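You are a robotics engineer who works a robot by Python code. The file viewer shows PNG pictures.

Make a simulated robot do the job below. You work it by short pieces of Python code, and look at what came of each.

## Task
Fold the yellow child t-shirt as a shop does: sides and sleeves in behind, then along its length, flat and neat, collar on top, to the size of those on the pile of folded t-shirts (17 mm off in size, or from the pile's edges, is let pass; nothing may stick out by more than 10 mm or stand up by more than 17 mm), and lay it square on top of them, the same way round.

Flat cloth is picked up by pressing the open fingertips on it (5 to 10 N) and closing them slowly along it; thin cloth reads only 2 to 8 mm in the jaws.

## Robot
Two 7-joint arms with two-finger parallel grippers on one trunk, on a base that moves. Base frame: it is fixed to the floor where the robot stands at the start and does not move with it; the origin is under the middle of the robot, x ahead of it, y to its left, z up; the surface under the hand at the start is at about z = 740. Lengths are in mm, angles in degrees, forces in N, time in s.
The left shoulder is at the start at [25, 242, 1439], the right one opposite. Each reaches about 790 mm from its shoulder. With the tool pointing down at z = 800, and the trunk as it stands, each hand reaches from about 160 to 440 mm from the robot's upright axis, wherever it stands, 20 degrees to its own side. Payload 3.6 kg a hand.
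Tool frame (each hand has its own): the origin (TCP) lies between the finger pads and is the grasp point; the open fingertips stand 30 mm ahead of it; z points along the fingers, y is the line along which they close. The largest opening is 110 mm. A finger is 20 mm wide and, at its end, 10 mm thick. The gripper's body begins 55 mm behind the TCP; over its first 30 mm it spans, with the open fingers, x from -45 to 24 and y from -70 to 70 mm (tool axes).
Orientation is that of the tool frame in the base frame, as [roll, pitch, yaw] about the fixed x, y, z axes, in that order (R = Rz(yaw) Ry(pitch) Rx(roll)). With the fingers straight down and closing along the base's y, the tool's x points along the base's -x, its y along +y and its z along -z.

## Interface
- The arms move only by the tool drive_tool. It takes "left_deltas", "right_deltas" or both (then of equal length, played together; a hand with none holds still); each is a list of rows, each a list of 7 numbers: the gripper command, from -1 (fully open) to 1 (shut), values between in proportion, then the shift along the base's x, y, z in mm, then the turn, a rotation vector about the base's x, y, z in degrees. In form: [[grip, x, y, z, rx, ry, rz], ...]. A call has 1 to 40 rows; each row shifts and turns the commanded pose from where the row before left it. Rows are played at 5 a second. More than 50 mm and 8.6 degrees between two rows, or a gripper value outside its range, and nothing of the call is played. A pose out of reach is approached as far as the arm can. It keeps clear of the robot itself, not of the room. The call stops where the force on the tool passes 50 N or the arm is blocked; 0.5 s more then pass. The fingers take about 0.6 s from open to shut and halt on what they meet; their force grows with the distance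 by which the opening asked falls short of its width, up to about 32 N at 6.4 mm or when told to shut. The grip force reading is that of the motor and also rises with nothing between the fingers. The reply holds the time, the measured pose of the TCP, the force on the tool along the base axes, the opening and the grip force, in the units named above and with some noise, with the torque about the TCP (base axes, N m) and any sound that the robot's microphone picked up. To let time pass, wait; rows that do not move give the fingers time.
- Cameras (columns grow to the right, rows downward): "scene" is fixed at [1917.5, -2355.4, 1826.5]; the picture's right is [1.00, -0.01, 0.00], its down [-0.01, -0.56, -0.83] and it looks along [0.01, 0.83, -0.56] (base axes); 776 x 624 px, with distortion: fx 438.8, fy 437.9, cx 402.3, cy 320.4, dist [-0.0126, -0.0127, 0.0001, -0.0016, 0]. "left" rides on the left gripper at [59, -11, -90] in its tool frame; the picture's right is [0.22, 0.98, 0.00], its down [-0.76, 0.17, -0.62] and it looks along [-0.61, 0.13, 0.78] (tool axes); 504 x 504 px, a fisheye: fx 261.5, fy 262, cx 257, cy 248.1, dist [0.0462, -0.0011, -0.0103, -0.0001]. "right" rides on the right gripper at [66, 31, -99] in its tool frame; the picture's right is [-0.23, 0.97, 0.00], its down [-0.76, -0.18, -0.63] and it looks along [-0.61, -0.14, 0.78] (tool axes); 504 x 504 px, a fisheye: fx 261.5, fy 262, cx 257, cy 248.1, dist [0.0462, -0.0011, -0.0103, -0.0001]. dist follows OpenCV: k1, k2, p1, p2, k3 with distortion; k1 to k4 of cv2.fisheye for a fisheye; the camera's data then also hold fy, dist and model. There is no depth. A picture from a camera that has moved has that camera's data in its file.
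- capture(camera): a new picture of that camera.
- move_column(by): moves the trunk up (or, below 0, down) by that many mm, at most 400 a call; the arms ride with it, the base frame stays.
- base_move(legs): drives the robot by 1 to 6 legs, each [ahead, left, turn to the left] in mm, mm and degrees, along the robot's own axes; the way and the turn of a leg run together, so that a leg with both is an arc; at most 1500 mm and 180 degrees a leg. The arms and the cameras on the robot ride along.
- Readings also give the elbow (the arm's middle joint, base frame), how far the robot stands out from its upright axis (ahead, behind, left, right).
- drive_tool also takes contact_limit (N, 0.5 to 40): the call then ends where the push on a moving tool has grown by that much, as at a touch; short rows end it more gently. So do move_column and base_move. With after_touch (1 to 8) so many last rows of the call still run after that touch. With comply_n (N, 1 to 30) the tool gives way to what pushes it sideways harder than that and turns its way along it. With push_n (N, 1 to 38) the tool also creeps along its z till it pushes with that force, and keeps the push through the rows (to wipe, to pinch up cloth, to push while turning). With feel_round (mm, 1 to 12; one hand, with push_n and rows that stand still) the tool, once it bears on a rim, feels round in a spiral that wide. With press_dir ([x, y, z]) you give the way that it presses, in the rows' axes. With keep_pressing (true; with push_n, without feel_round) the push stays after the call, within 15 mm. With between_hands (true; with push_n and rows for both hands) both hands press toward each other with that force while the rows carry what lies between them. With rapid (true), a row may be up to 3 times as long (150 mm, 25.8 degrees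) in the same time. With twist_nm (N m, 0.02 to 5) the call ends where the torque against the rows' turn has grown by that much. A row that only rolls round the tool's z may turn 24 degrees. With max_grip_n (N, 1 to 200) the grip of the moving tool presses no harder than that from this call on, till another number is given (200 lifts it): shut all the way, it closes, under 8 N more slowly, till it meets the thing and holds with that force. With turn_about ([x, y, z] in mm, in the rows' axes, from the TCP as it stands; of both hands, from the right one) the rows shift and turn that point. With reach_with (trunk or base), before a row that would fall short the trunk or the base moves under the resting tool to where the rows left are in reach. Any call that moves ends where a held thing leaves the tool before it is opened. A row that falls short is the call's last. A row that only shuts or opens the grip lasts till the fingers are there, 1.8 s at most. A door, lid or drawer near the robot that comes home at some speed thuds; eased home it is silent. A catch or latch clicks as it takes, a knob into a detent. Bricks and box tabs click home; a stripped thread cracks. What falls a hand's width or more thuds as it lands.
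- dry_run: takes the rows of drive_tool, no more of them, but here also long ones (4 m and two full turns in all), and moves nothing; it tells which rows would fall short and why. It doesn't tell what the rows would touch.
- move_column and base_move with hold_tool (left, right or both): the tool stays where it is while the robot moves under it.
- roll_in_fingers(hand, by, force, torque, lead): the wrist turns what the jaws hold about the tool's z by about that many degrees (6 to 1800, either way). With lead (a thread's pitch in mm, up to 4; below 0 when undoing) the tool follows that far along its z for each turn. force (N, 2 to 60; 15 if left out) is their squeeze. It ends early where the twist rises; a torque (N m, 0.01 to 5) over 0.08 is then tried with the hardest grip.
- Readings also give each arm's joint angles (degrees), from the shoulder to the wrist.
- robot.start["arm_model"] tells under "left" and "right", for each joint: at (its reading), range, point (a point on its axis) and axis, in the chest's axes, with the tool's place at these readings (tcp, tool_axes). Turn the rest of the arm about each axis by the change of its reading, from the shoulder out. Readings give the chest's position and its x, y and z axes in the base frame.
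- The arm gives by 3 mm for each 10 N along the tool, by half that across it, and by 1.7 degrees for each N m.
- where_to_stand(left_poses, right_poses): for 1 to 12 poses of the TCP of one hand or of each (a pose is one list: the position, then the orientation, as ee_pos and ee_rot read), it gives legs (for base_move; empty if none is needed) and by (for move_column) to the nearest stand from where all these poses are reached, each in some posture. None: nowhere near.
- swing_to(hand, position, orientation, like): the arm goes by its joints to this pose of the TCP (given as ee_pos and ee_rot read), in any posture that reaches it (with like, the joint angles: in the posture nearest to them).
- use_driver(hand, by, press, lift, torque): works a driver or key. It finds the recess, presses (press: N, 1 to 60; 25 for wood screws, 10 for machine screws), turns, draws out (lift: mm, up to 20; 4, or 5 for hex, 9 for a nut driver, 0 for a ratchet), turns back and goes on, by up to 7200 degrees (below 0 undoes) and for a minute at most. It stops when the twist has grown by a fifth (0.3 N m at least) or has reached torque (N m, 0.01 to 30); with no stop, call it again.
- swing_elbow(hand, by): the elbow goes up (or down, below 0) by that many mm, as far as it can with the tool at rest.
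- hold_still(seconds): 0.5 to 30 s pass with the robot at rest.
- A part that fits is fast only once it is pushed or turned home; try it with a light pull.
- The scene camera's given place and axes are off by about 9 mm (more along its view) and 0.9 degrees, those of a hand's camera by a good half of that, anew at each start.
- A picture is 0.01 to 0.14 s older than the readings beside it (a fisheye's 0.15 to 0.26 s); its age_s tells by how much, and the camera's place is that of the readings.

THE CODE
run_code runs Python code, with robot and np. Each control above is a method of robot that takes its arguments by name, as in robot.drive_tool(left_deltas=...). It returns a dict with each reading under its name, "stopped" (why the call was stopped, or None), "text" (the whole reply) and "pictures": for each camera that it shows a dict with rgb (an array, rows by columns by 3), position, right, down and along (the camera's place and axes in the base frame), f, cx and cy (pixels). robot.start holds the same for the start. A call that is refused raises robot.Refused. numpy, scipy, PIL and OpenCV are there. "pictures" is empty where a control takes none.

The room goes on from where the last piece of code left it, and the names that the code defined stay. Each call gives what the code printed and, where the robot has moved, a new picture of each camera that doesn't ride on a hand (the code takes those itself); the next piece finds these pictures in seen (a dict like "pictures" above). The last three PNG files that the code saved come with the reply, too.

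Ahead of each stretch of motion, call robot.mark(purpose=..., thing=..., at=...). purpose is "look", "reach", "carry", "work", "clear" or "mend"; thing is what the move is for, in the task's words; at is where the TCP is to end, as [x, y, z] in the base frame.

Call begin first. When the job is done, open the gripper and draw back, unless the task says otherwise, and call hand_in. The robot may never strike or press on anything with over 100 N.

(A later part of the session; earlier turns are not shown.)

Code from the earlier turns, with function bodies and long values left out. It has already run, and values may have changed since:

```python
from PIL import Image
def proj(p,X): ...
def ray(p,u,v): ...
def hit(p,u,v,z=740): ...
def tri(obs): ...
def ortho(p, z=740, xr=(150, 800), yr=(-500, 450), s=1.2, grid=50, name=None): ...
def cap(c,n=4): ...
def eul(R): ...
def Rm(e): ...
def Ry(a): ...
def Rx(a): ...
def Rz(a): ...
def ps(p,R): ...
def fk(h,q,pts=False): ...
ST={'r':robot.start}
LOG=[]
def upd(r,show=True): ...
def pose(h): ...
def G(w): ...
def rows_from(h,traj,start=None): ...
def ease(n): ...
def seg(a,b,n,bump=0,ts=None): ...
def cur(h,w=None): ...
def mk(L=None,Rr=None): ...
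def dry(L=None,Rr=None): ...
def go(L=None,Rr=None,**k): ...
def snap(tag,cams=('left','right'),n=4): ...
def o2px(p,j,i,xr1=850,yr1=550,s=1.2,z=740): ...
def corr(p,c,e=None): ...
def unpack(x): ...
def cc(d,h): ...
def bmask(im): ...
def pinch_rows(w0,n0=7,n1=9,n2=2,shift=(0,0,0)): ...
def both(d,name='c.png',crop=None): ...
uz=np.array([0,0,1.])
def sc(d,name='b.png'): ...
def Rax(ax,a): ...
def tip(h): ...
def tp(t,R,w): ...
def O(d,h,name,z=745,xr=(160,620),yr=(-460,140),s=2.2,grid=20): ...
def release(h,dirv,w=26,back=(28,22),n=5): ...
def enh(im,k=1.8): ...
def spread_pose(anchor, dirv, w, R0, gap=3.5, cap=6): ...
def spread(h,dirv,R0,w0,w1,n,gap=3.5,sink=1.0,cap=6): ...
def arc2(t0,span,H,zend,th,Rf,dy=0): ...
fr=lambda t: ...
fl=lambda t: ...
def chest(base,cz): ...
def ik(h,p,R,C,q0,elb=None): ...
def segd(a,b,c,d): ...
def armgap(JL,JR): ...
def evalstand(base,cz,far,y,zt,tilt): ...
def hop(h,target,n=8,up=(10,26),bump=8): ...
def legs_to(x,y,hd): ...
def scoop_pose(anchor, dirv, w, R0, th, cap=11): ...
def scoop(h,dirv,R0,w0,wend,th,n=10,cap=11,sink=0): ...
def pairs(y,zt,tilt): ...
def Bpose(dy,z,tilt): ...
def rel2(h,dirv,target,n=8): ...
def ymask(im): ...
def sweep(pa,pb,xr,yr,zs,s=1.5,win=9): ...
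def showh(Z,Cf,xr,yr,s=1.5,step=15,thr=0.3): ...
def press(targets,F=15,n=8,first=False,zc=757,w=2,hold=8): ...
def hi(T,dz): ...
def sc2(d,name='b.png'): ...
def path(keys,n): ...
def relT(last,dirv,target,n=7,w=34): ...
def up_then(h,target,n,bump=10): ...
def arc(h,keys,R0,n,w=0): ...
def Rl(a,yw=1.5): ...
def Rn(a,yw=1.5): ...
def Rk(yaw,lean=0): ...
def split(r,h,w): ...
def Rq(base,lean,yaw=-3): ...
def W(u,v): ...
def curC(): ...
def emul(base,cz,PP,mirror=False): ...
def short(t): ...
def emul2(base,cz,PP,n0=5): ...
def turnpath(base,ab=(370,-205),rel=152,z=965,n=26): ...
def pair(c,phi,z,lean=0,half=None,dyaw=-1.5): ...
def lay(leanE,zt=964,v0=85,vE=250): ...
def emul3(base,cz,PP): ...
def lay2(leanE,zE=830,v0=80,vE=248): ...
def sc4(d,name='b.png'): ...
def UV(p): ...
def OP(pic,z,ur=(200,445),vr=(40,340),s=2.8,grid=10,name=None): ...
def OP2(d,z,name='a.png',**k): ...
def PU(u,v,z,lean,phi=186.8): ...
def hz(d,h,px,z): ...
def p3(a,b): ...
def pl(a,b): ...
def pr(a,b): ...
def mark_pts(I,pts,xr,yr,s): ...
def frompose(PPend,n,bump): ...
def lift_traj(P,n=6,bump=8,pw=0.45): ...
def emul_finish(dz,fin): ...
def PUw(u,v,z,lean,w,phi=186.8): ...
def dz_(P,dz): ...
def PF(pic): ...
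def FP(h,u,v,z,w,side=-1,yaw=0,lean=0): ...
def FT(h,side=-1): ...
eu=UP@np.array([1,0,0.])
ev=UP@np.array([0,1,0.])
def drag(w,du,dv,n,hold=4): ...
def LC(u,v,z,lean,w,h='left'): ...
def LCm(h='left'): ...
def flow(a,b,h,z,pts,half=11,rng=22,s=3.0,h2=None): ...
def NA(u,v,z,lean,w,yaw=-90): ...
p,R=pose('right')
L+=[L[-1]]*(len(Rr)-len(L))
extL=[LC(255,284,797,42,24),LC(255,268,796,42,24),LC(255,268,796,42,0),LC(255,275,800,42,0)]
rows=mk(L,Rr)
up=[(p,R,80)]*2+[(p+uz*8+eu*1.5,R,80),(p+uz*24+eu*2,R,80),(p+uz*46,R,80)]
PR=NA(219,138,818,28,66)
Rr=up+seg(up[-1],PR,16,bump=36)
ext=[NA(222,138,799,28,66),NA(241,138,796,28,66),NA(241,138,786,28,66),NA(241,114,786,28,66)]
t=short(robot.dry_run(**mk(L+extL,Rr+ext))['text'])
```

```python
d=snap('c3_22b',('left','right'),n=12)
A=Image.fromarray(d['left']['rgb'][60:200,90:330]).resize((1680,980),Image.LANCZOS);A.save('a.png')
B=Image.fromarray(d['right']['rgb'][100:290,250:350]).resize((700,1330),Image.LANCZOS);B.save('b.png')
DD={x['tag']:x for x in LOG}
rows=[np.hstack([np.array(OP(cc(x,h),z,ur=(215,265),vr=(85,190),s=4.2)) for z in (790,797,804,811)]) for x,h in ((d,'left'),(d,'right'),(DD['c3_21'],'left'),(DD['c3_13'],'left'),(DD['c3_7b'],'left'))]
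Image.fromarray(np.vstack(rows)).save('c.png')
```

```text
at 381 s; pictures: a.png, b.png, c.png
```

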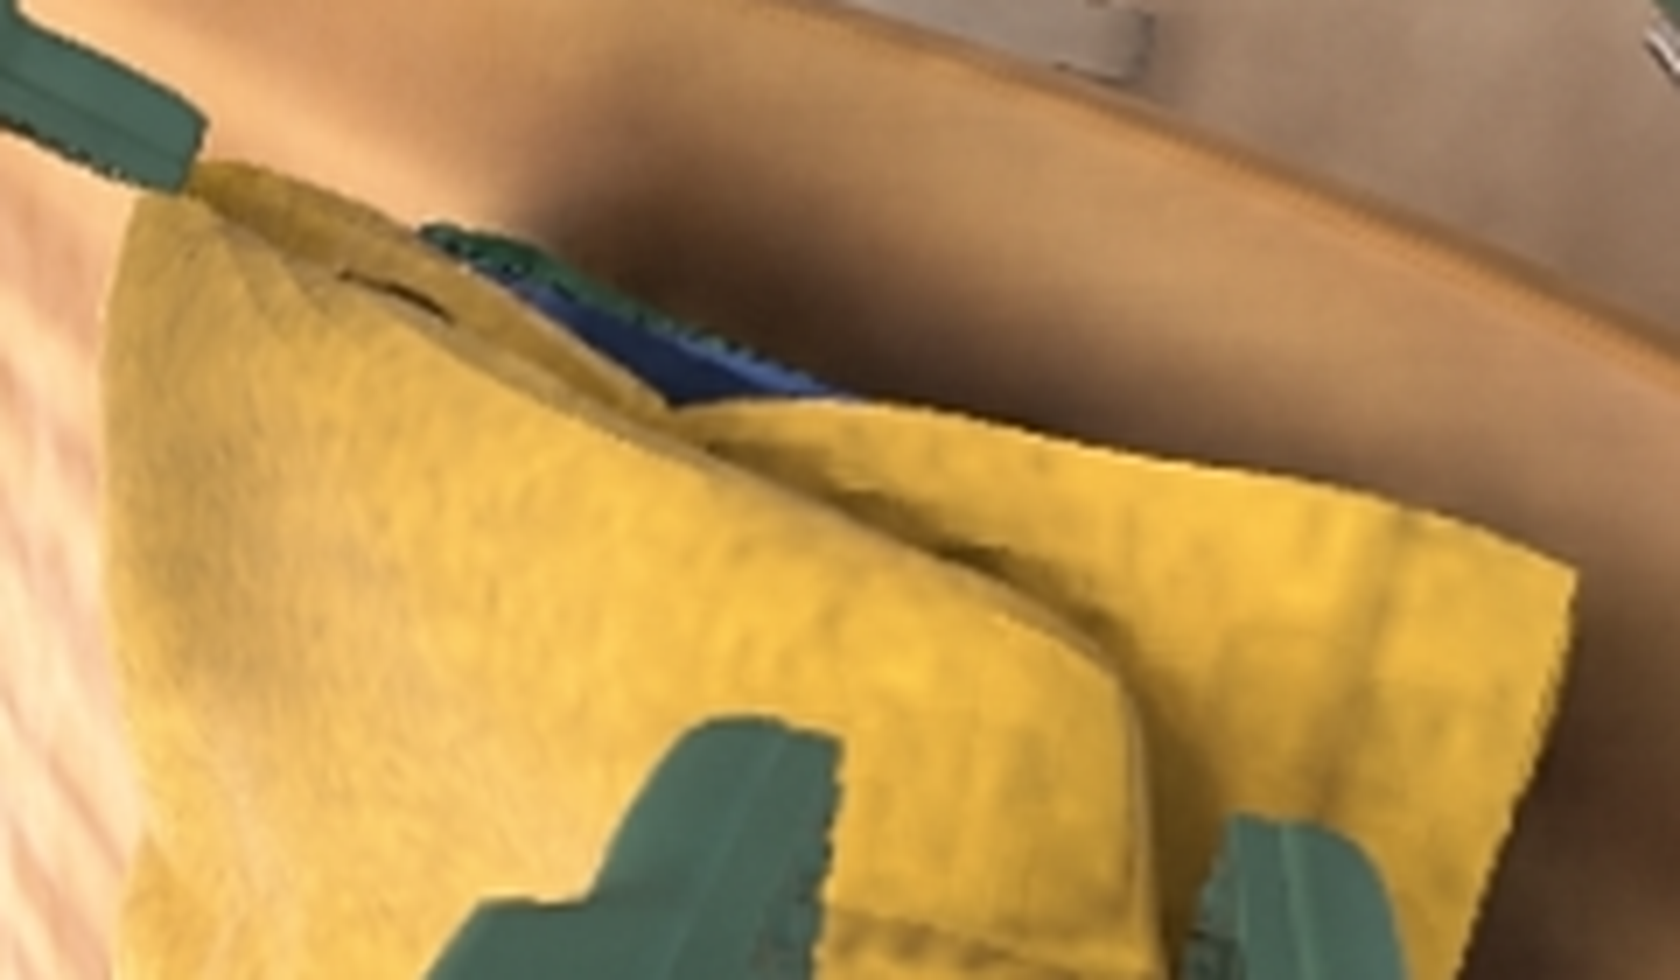

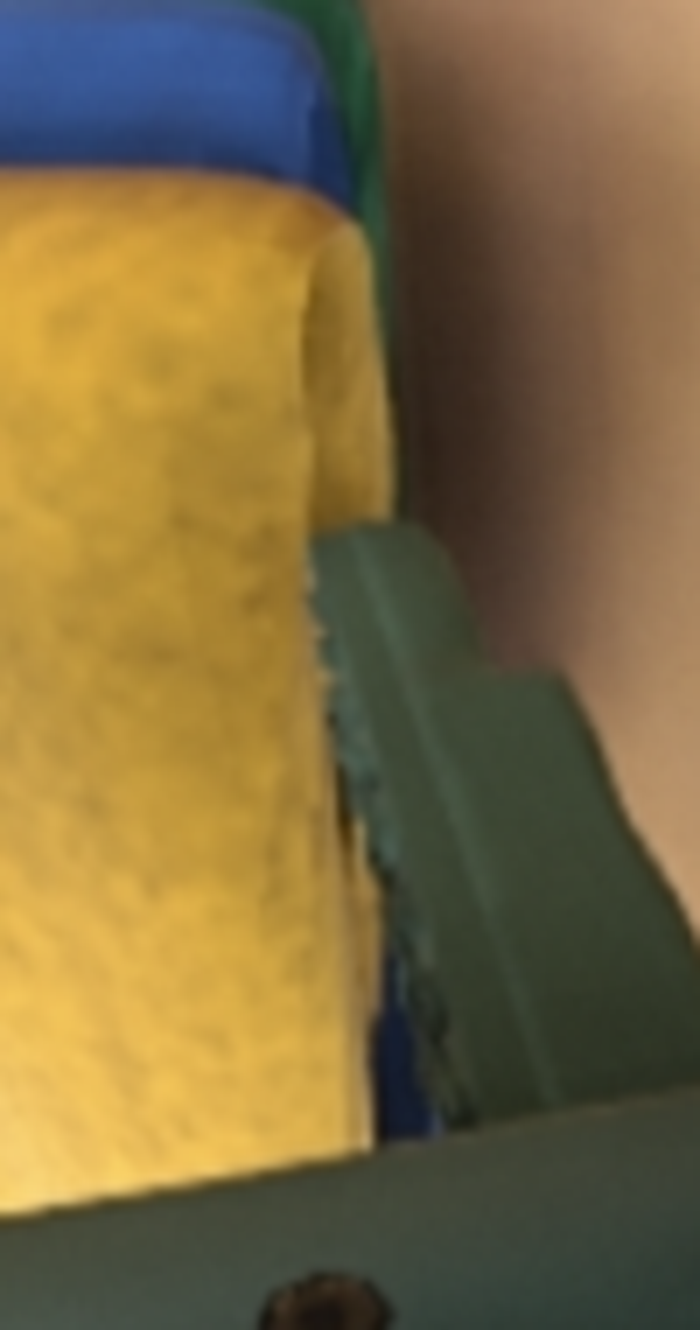

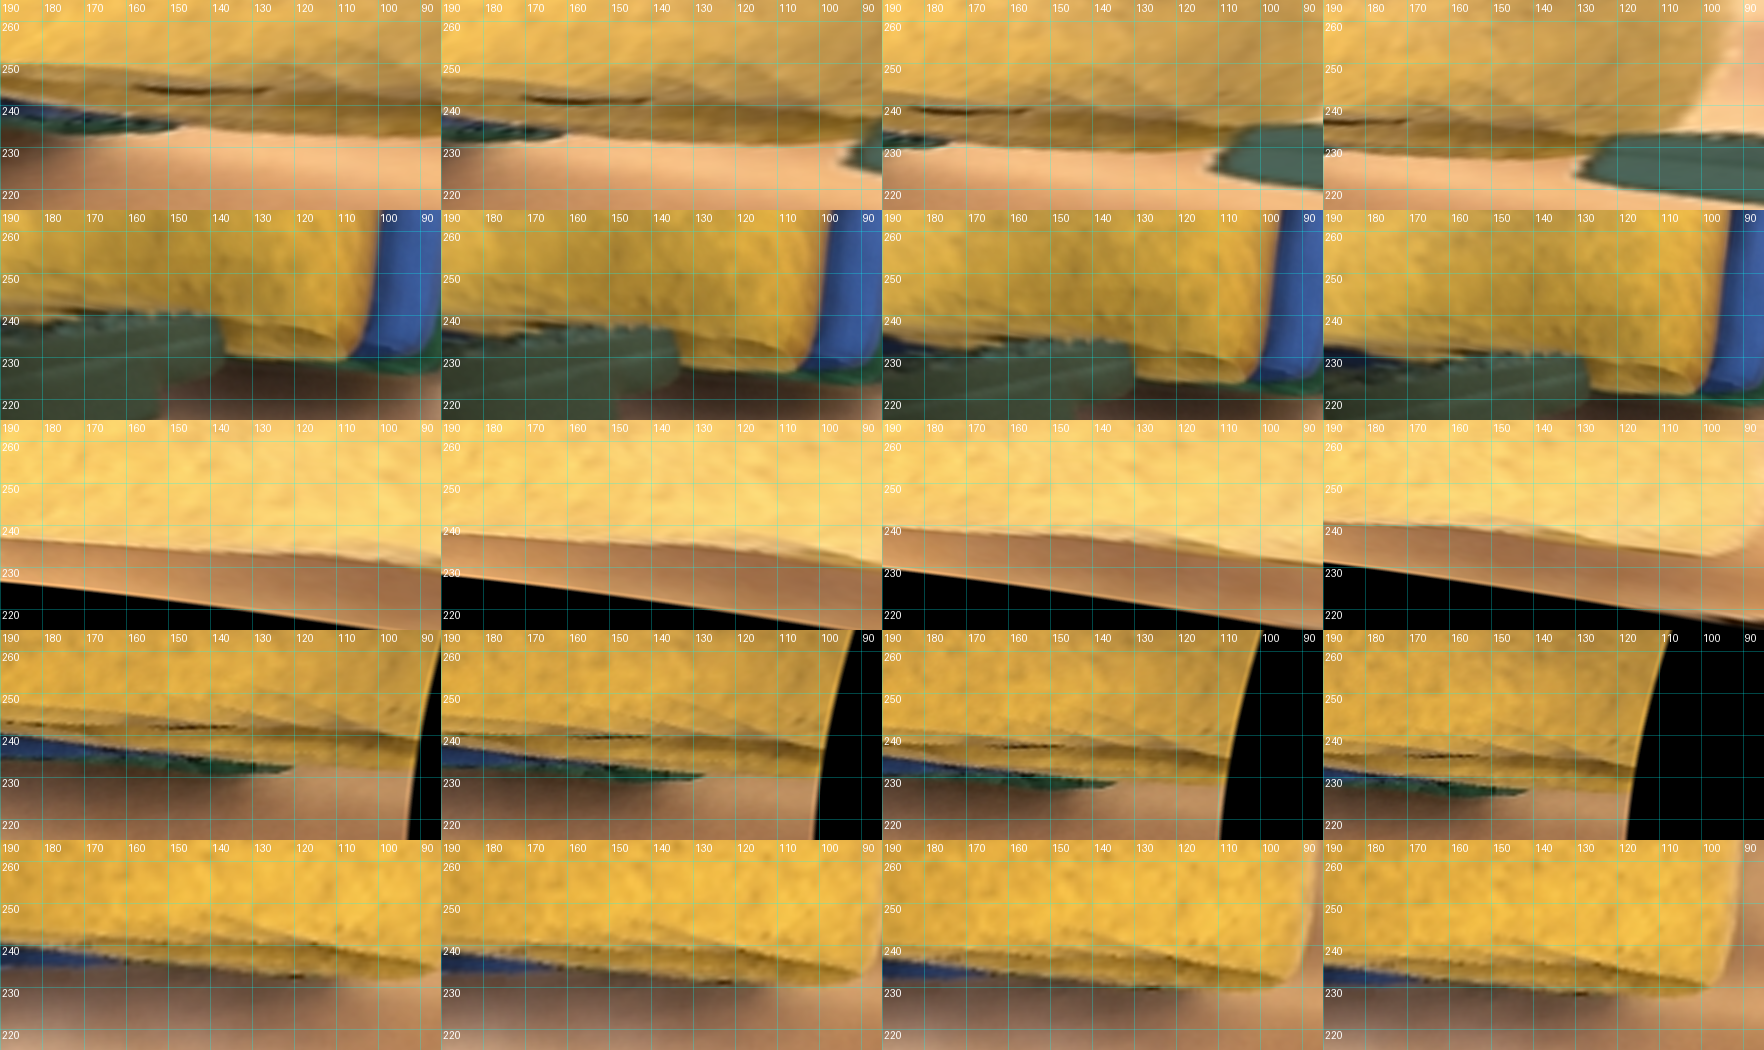

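```python
Rr=[NA(216,135,808,28,66),NA(215,131,798,28,66),NA(219,130,795.5,28,66),NA(226,130,795,28,66),NA(233,130,794,28,66),NA(238,130,792,28,66)]
L=seg(cur('left',24),LC(254,286,795,42,26),6)
t=short(robot.dry_run(**mk(L,Rr))['text']);print(t)
if t=='OK':
    robot.mark(purpose='reach',thing='near side of the yellow t-shirt',at=[float(v) for v in Rr[-1][0]])
    go(L,Rr)
    d=snap('c3_23',('left','right'),n=8)
    print(LCm())
    A=Image.fromarray(d['left']['rgb'][60:260,90:350]).resize((1300,1000),Image.LANCZOS)
    B=Image.fromarray(d['right']['rgb'][100:300,250:350]).resize((500,1000),Image.LANCZOS)
    Image.fromarray(np.hstack([np.array(A),np.array(B)])).save('c.png')
    OP2(d,795,'a.png',ur=(205,330),vr=(60,330),s=3.3)
```

```text
OK
stopped: None
left [208.  330.4 826. ] [-137.7   -0.3 -171.5] F [-0.5 -1.  -0.2] w 25.2 gf 0.0 q [ 51.  28. -69.  93. 110. -79.  47.]
right [240.  165.7 838.7] [-151.9    0.1  -81.7] F [-1.2 -0.1  0. ] w 66.4 gf 0.1 q [  4.  14. -44. 132. 107. 139. 100.]
base [-108.9, 104.2, 33.0] chest [-68.3, 129.8, 1203.0] t 383.2
[253.4 286.  795.3]
at 383 s; pictures: scene, c.png, a.png
```

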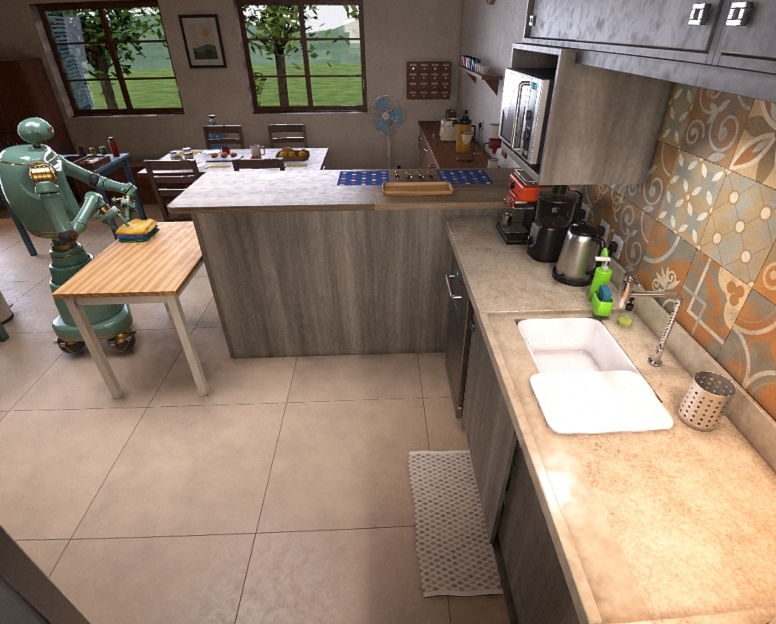

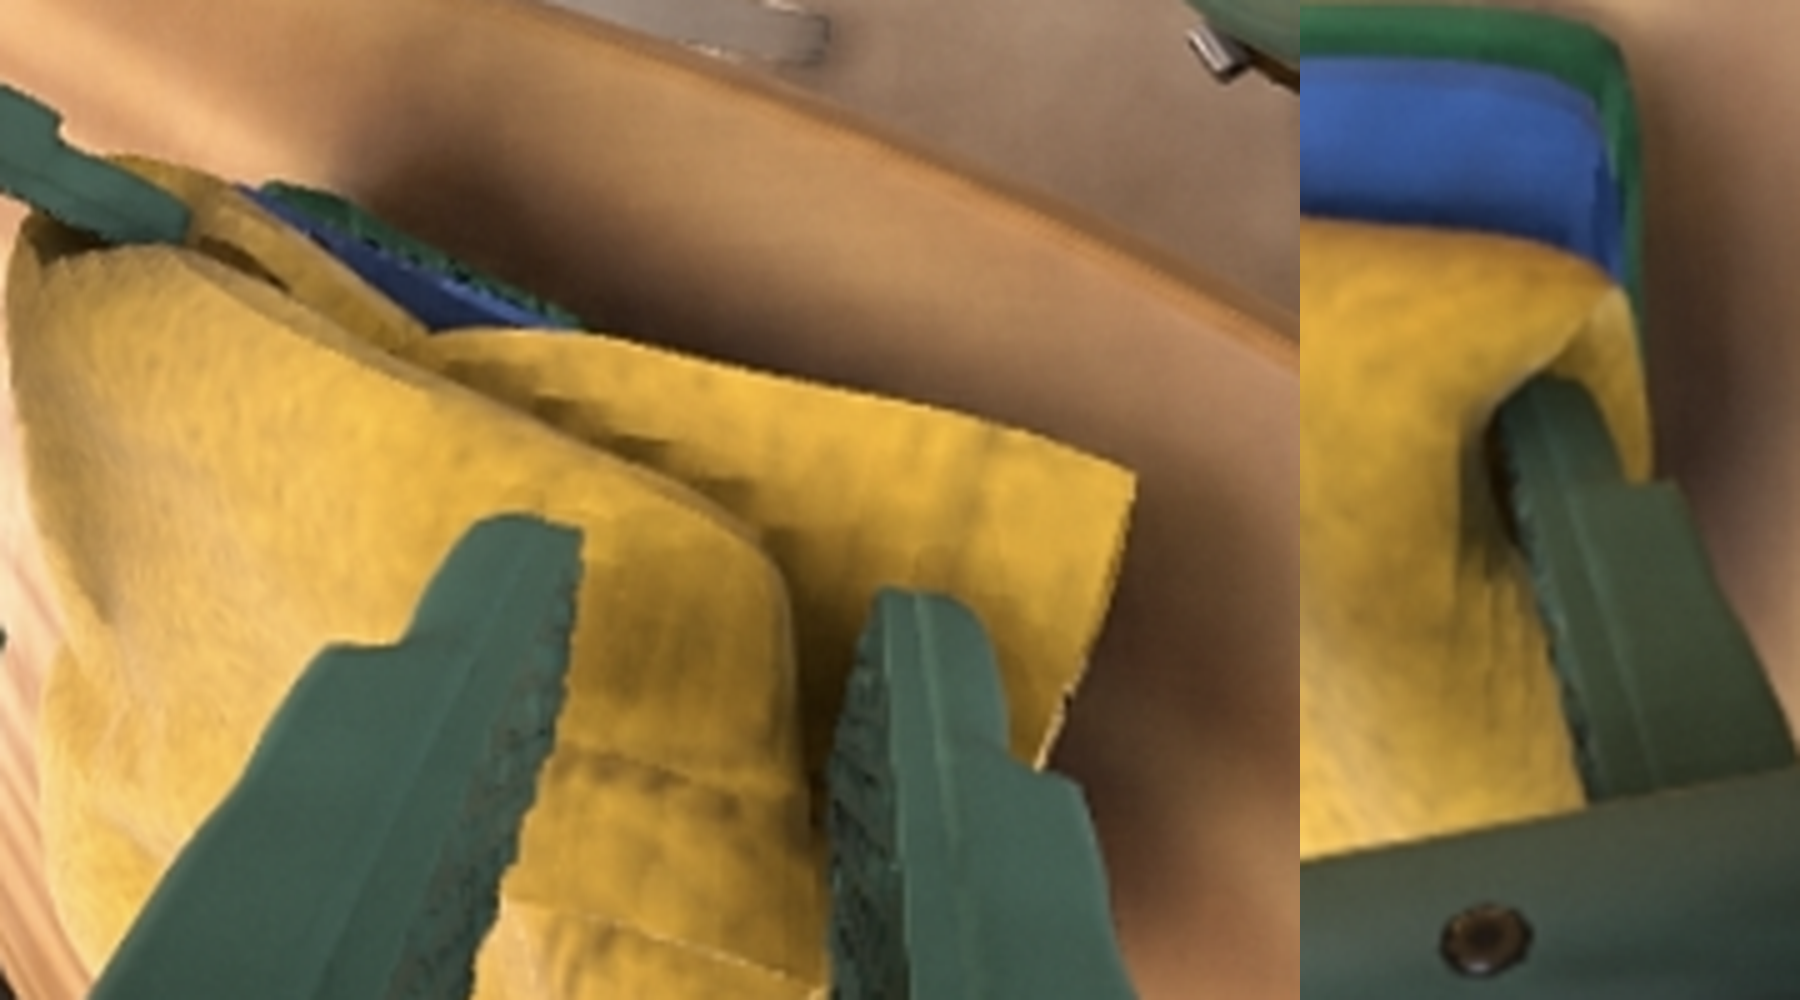

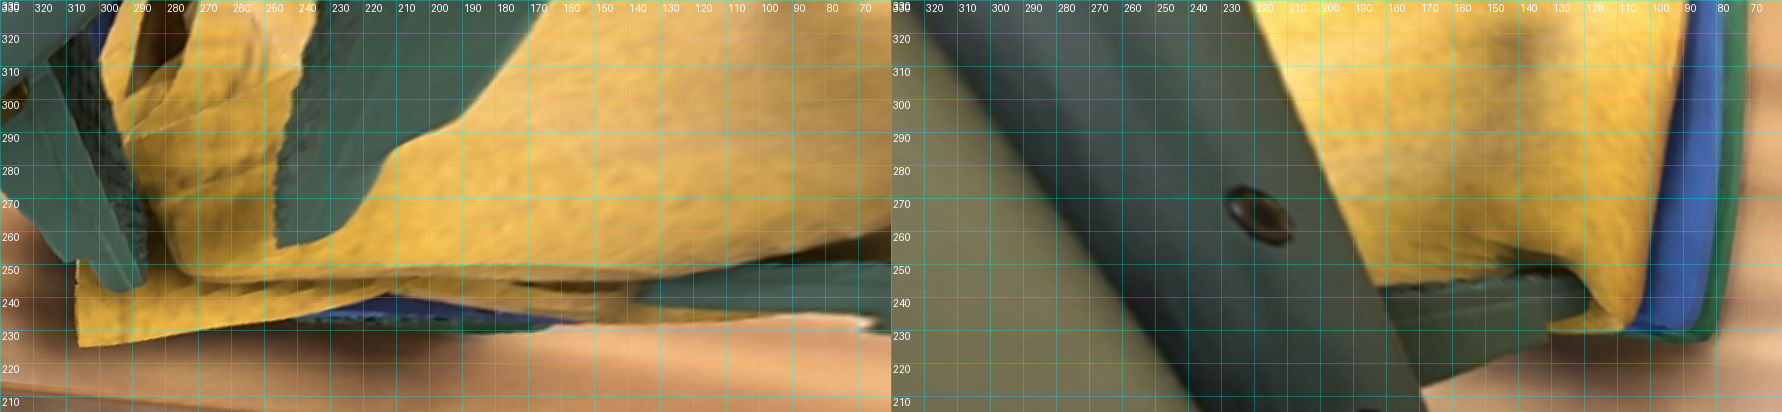

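```python
robot.mark(purpose='work',thing='lower half of the yellow t-shirt',at=[float(v) for v in pose('right')[0]-uz*7])
upd(robot.drive_tool(right_deltas=[[G(66),0,0,-2,0,0,0]]*7,contact_limit=5),False)
def NAm():
    p,R=pose('right');w=ST['r']['right_width'];e=R[:,1]*np.sign(R[:,1]@(-eu));return UV(p+30*R[:,2]+(w/2+10)*e)
print(NAm(),ST['r']['right_contact_force'],ST['r']['stopped'])
L=[LC(254,284,793.8,42,26),LC(254,279,793.5,42,26),LC(254,273,793.5,42,26),LC(254,269,793.8,42,26)]
robot.mark(purpose='reach',thing='shoulder of the yellow t-shirt',at=[float(v) for v in L[-1][0]])
go(L)
d=snap('c3_24',('left','right'),n=8)
print(LCm())
A=Image.fromarray(d['left']['rgb'][60:260,90:350]).resize((1300,1000),Image.LANCZOS)
B=Image.fromarray(d['right']['rgb'][100:300,250:350]).resize((500,1000),Image.LANCZOS)
Image.fromarray(np.hstack([np.array(A),np.array(B)])).save('c.png')
```

```text
[237.  129.5 787. ] [-0.4, 0.1, 1.0] stopped in row 6 (right hand): the force on the tool changed by as much as was asked; the commanded pose now lies on the row's line, as far along as the tool got
stopped: None
left [210.9 313.6 824.9] [-138.     0.  -171.5] F [-0.3 -0.3  0.8] w 24.9 gf 0.1 q [ 50.  26. -70.  94. 107. -78.  49.]
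right [239.9 165.7 833.6] [-152.     0.1  -81.7] F [-0.6 -0.1  1.5] w 66.4 gf 0.0 q [  4.  15. -44. 131. 109. 137. 102.]
base [-108.9, 104.2, 33.0] chest [-68.5, 129.7, 1203.3] t 386.0
[254.  269.  794.3]
at 386 s; pictures: scene, c.png
```

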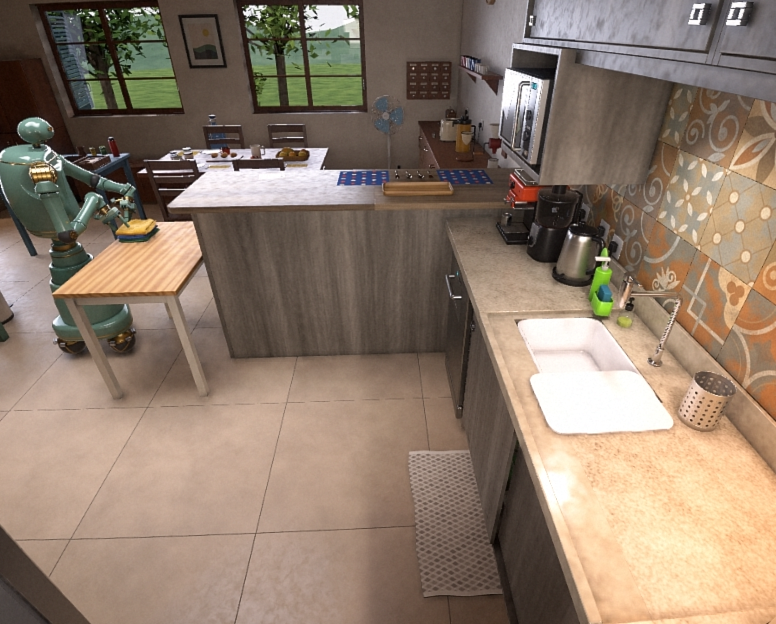

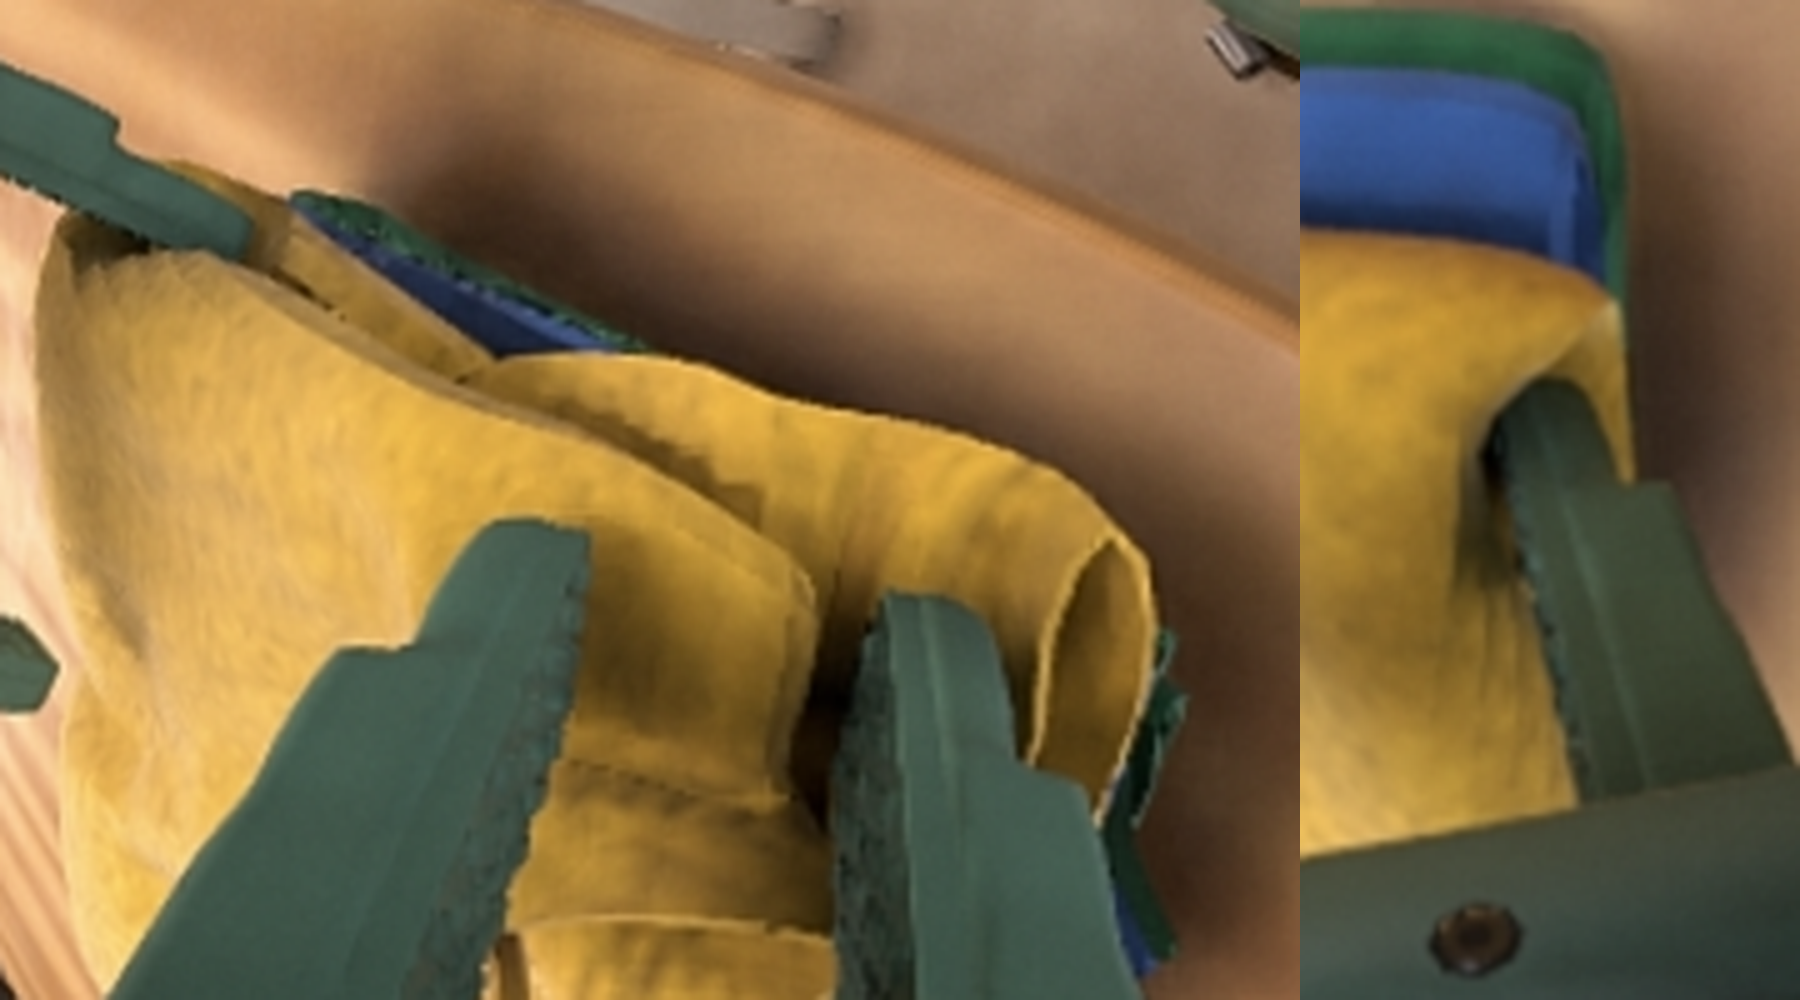

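```python
L=[LC(254,267.5,795.5,42,24),LC(254,266,796.5,42,17),LC(254,266,796.5,42,10),LC(254,266,796.5,42,3),LC(254,266,796.5,42,0),LC(254,266,796.5,42,0),LC(254,267,800,42,0),LC(254,269,804,42,0)]
robot.mark(purpose='reach',thing='shoulder of the yellow t-shirt',at=[float(v) for v in L[-1][0]])
go(L)
d=snap('c3_25',('left','right'),n=8)
print(LCm())
A=Image.fromarray(d['left']['rgb'][60:260,90:350]).resize((1300,1000),Image.LANCZOS)
B=Image.fromarray(d['right']['rgb'][100:300,250:350]).resize((500,1000),Image.LANCZOS)
Image.fromarray(np.hstack([np.array(A),np.array(B)])).save('c.png')
OP2(d,795,'a.png',ur=(205,330),vr=(60,330),s=3.3)
```

```text
stopped: None
left [209.2 322.9 826.3] [-137.8    0.  -171.9] F [-0.2 -1.9 -0.4] w 3.6 gf 32.1 q [ 51.  28. -69.  94. 109. -78.  48.]
right [239.9 165.8 833.7] [-152.     0.1  -81.7] F [-0.4  0.   1.4] w 66.4 gf 0.2 q [  4.  15. -44. 131. 109. 137. 102.]
base [-108.9, 104.2, 33.0] chest [-68.4, 129.7, 1203.3] t 388.0
[253.6 270.5 802.9]
at 388 s; pictures: scene, c.png, a.png
```

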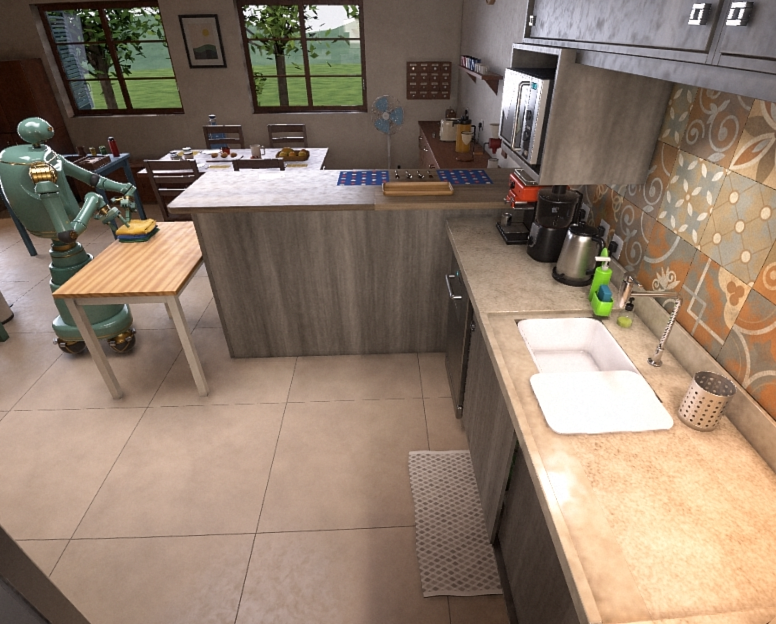

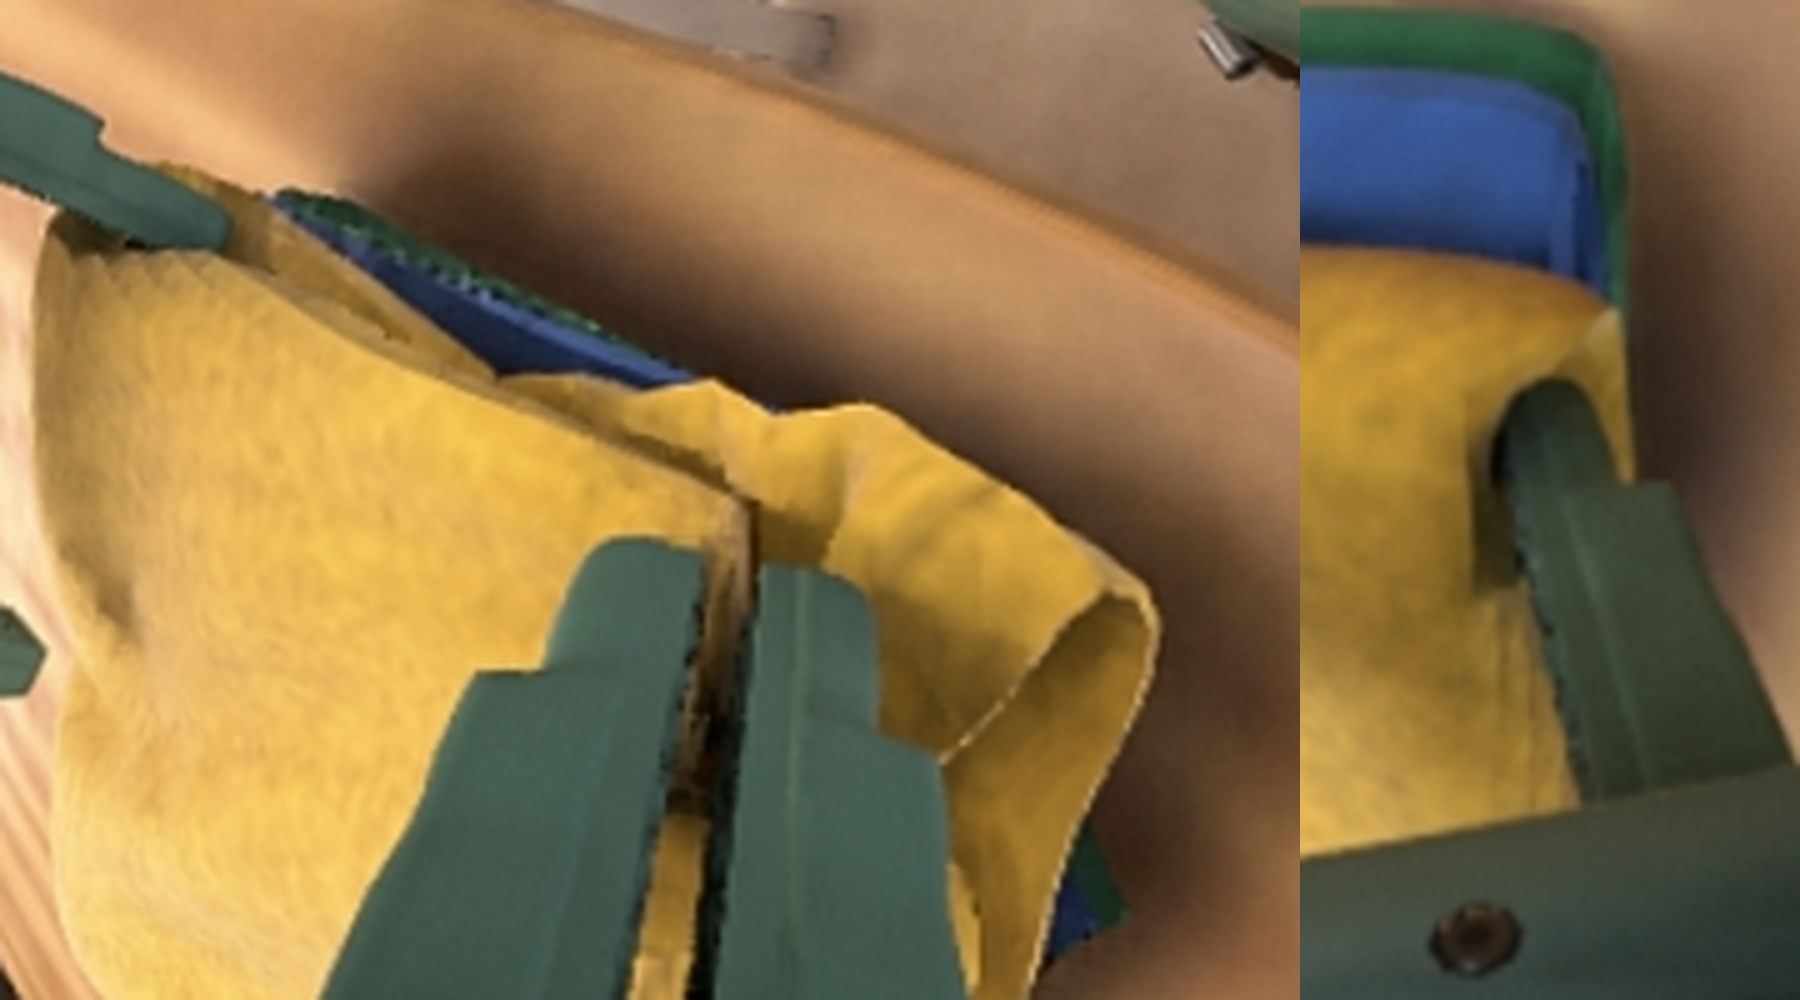

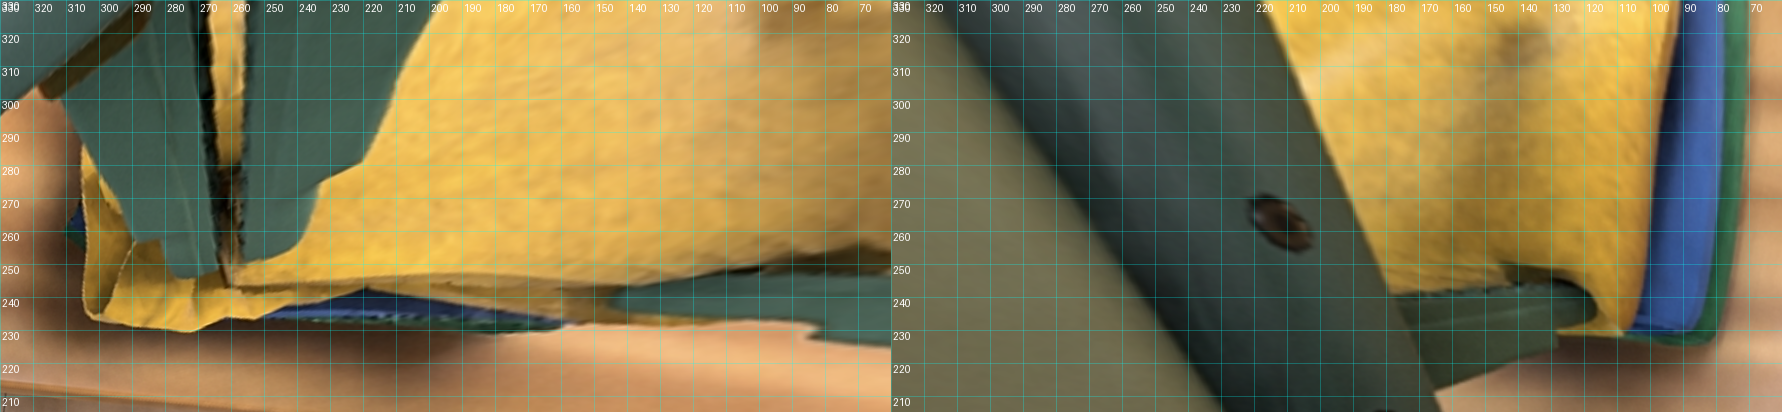

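```python
L=[LC(254,270.5,807,42,0),LC(254,270.5,811,42,0),LC(254,270.5,812,42,0)]
robot.mark(purpose='work',thing='shoulder of the yellow t-shirt',at=[float(v) for v in L[-1][0]])
go(L)
d=snap('c3_26',('left','right'),n=8)
print(LCm())
DD={x['tag']:x for x in LOG}
Image.fromarray(np.vstack([np.array(Image.fromarray(x['left']['rgb'][110:270,170:350]).resize((900,800),Image.LANCZOS)) for x in (DD['c3_25'],d)])).save('c.png')
OP2(d,795,'a.png',ur=(205,330),vr=(60,330),s=3.3)
```

```text
stopped: None
left [209.7 323.5 834.7] [-138.2    0.1 -172. ] F [-0.4 -1.8 -0.7] w 3.6 gf 32.2 q [ 52.  28. -70.  95. 109. -79.  49.]
right [239.9 165.7 833.7] [-152.     0.1  -81.7] F [-0.3  0.1  1.4] w 66.4 gf 0.1 q [  4.  15. -44. 131. 109. 137. 102.]
base [-108.9, 104.2, 33.0] chest [-68.4, 129.7, 1203.3] t 388.9
[254.1 271.2 811.1]
at 389 s; pictures: scene, c.png, a.png
```

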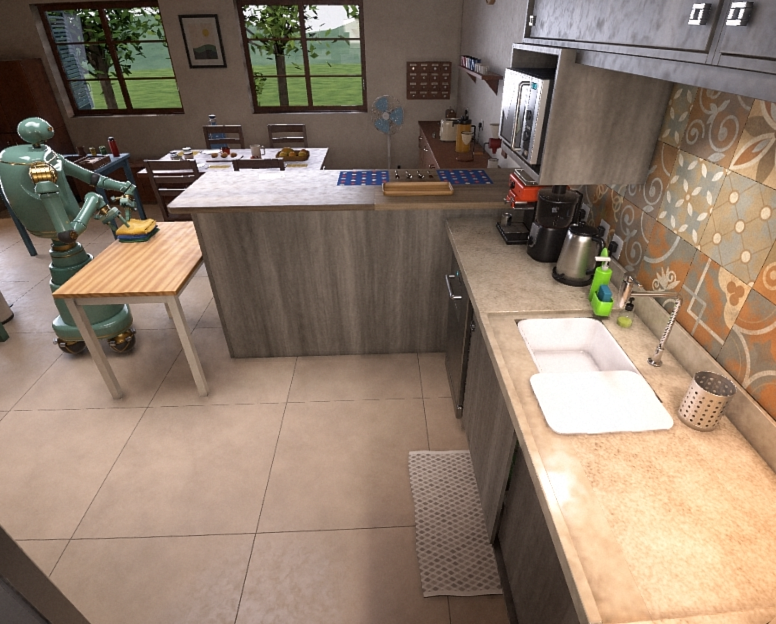

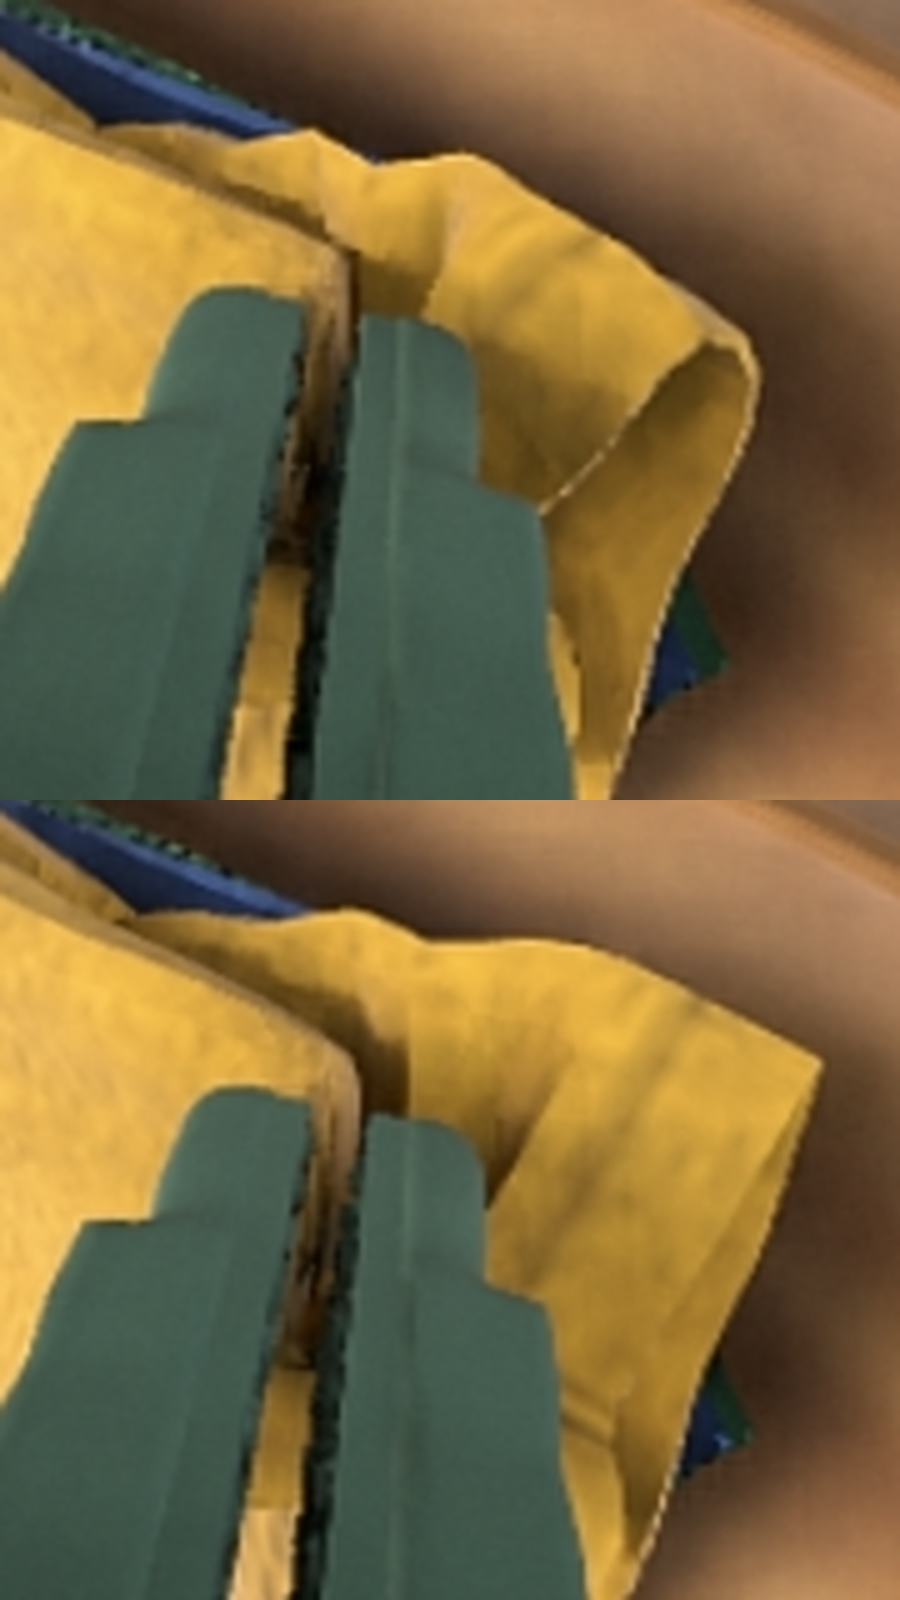

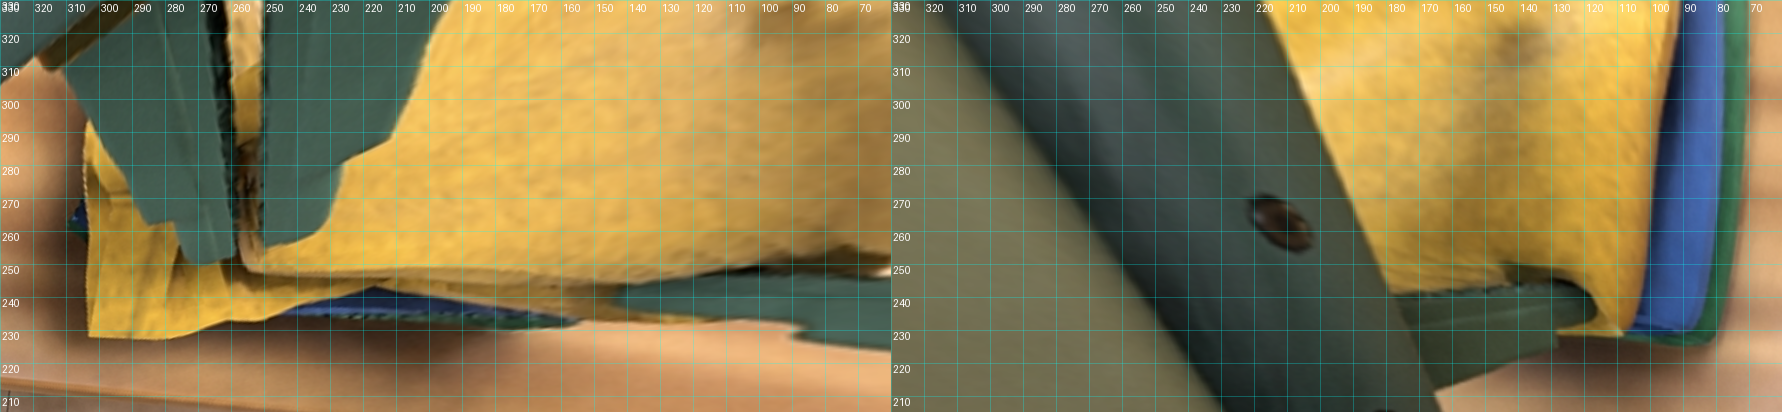

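```python
robot.mark(purpose='work',thing='lower half of the yellow t-shirt',at=[float(v) for v in pose('right')[0]-ev*22-uz*2])
rows=[[G(66),0,0,-1.2,0,0,0]]*2+drag(66,1,-16,7,hold=0)
upd(robot.drive_tool(right_deltas=rows))
d=snap('c3_27',('left','right'),n=8)
print(LCm(),NAm())
A=Image.fromarray(d['left']['rgb'][60:260,90:350]).resize((1300,1000),Image.LANCZOS)
B=Image.fromarray(d['right']['rgb'][100:300,250:350]).resize((500,1000),Image.LANCZOS)
Image.fromarray(np.hstack([np.array(A),np.array(B)])).save('c.png')
OP2(d,795,'a.png',ur=(205,440),vr=(60,330),s=3.3)
```

```text
stopped: None
left [209.5 323.7 834.6] [-138.2    0.1 -171.9] F [-0.2 -2.2 -0.4] w 3.6 gf 31.6 q [ 52.  28. -70.  95. 109. -79.  49.]
right [242.6 152.  832.7] [-152.1    0.2  -82. ] F [-1.8  3.1  6.4] w 66.1 gf 0.0 q [  2.  17. -43. 133. 111. 135. 103.]
base [-108.9, 104.2, 33.0] chest [-68.9, 130.0, 1203.3] t 391.2
[254.  271.4 811. ] [238.  115.7 786. ]
at 391 s; pictures: scene, c.png, a.png
```

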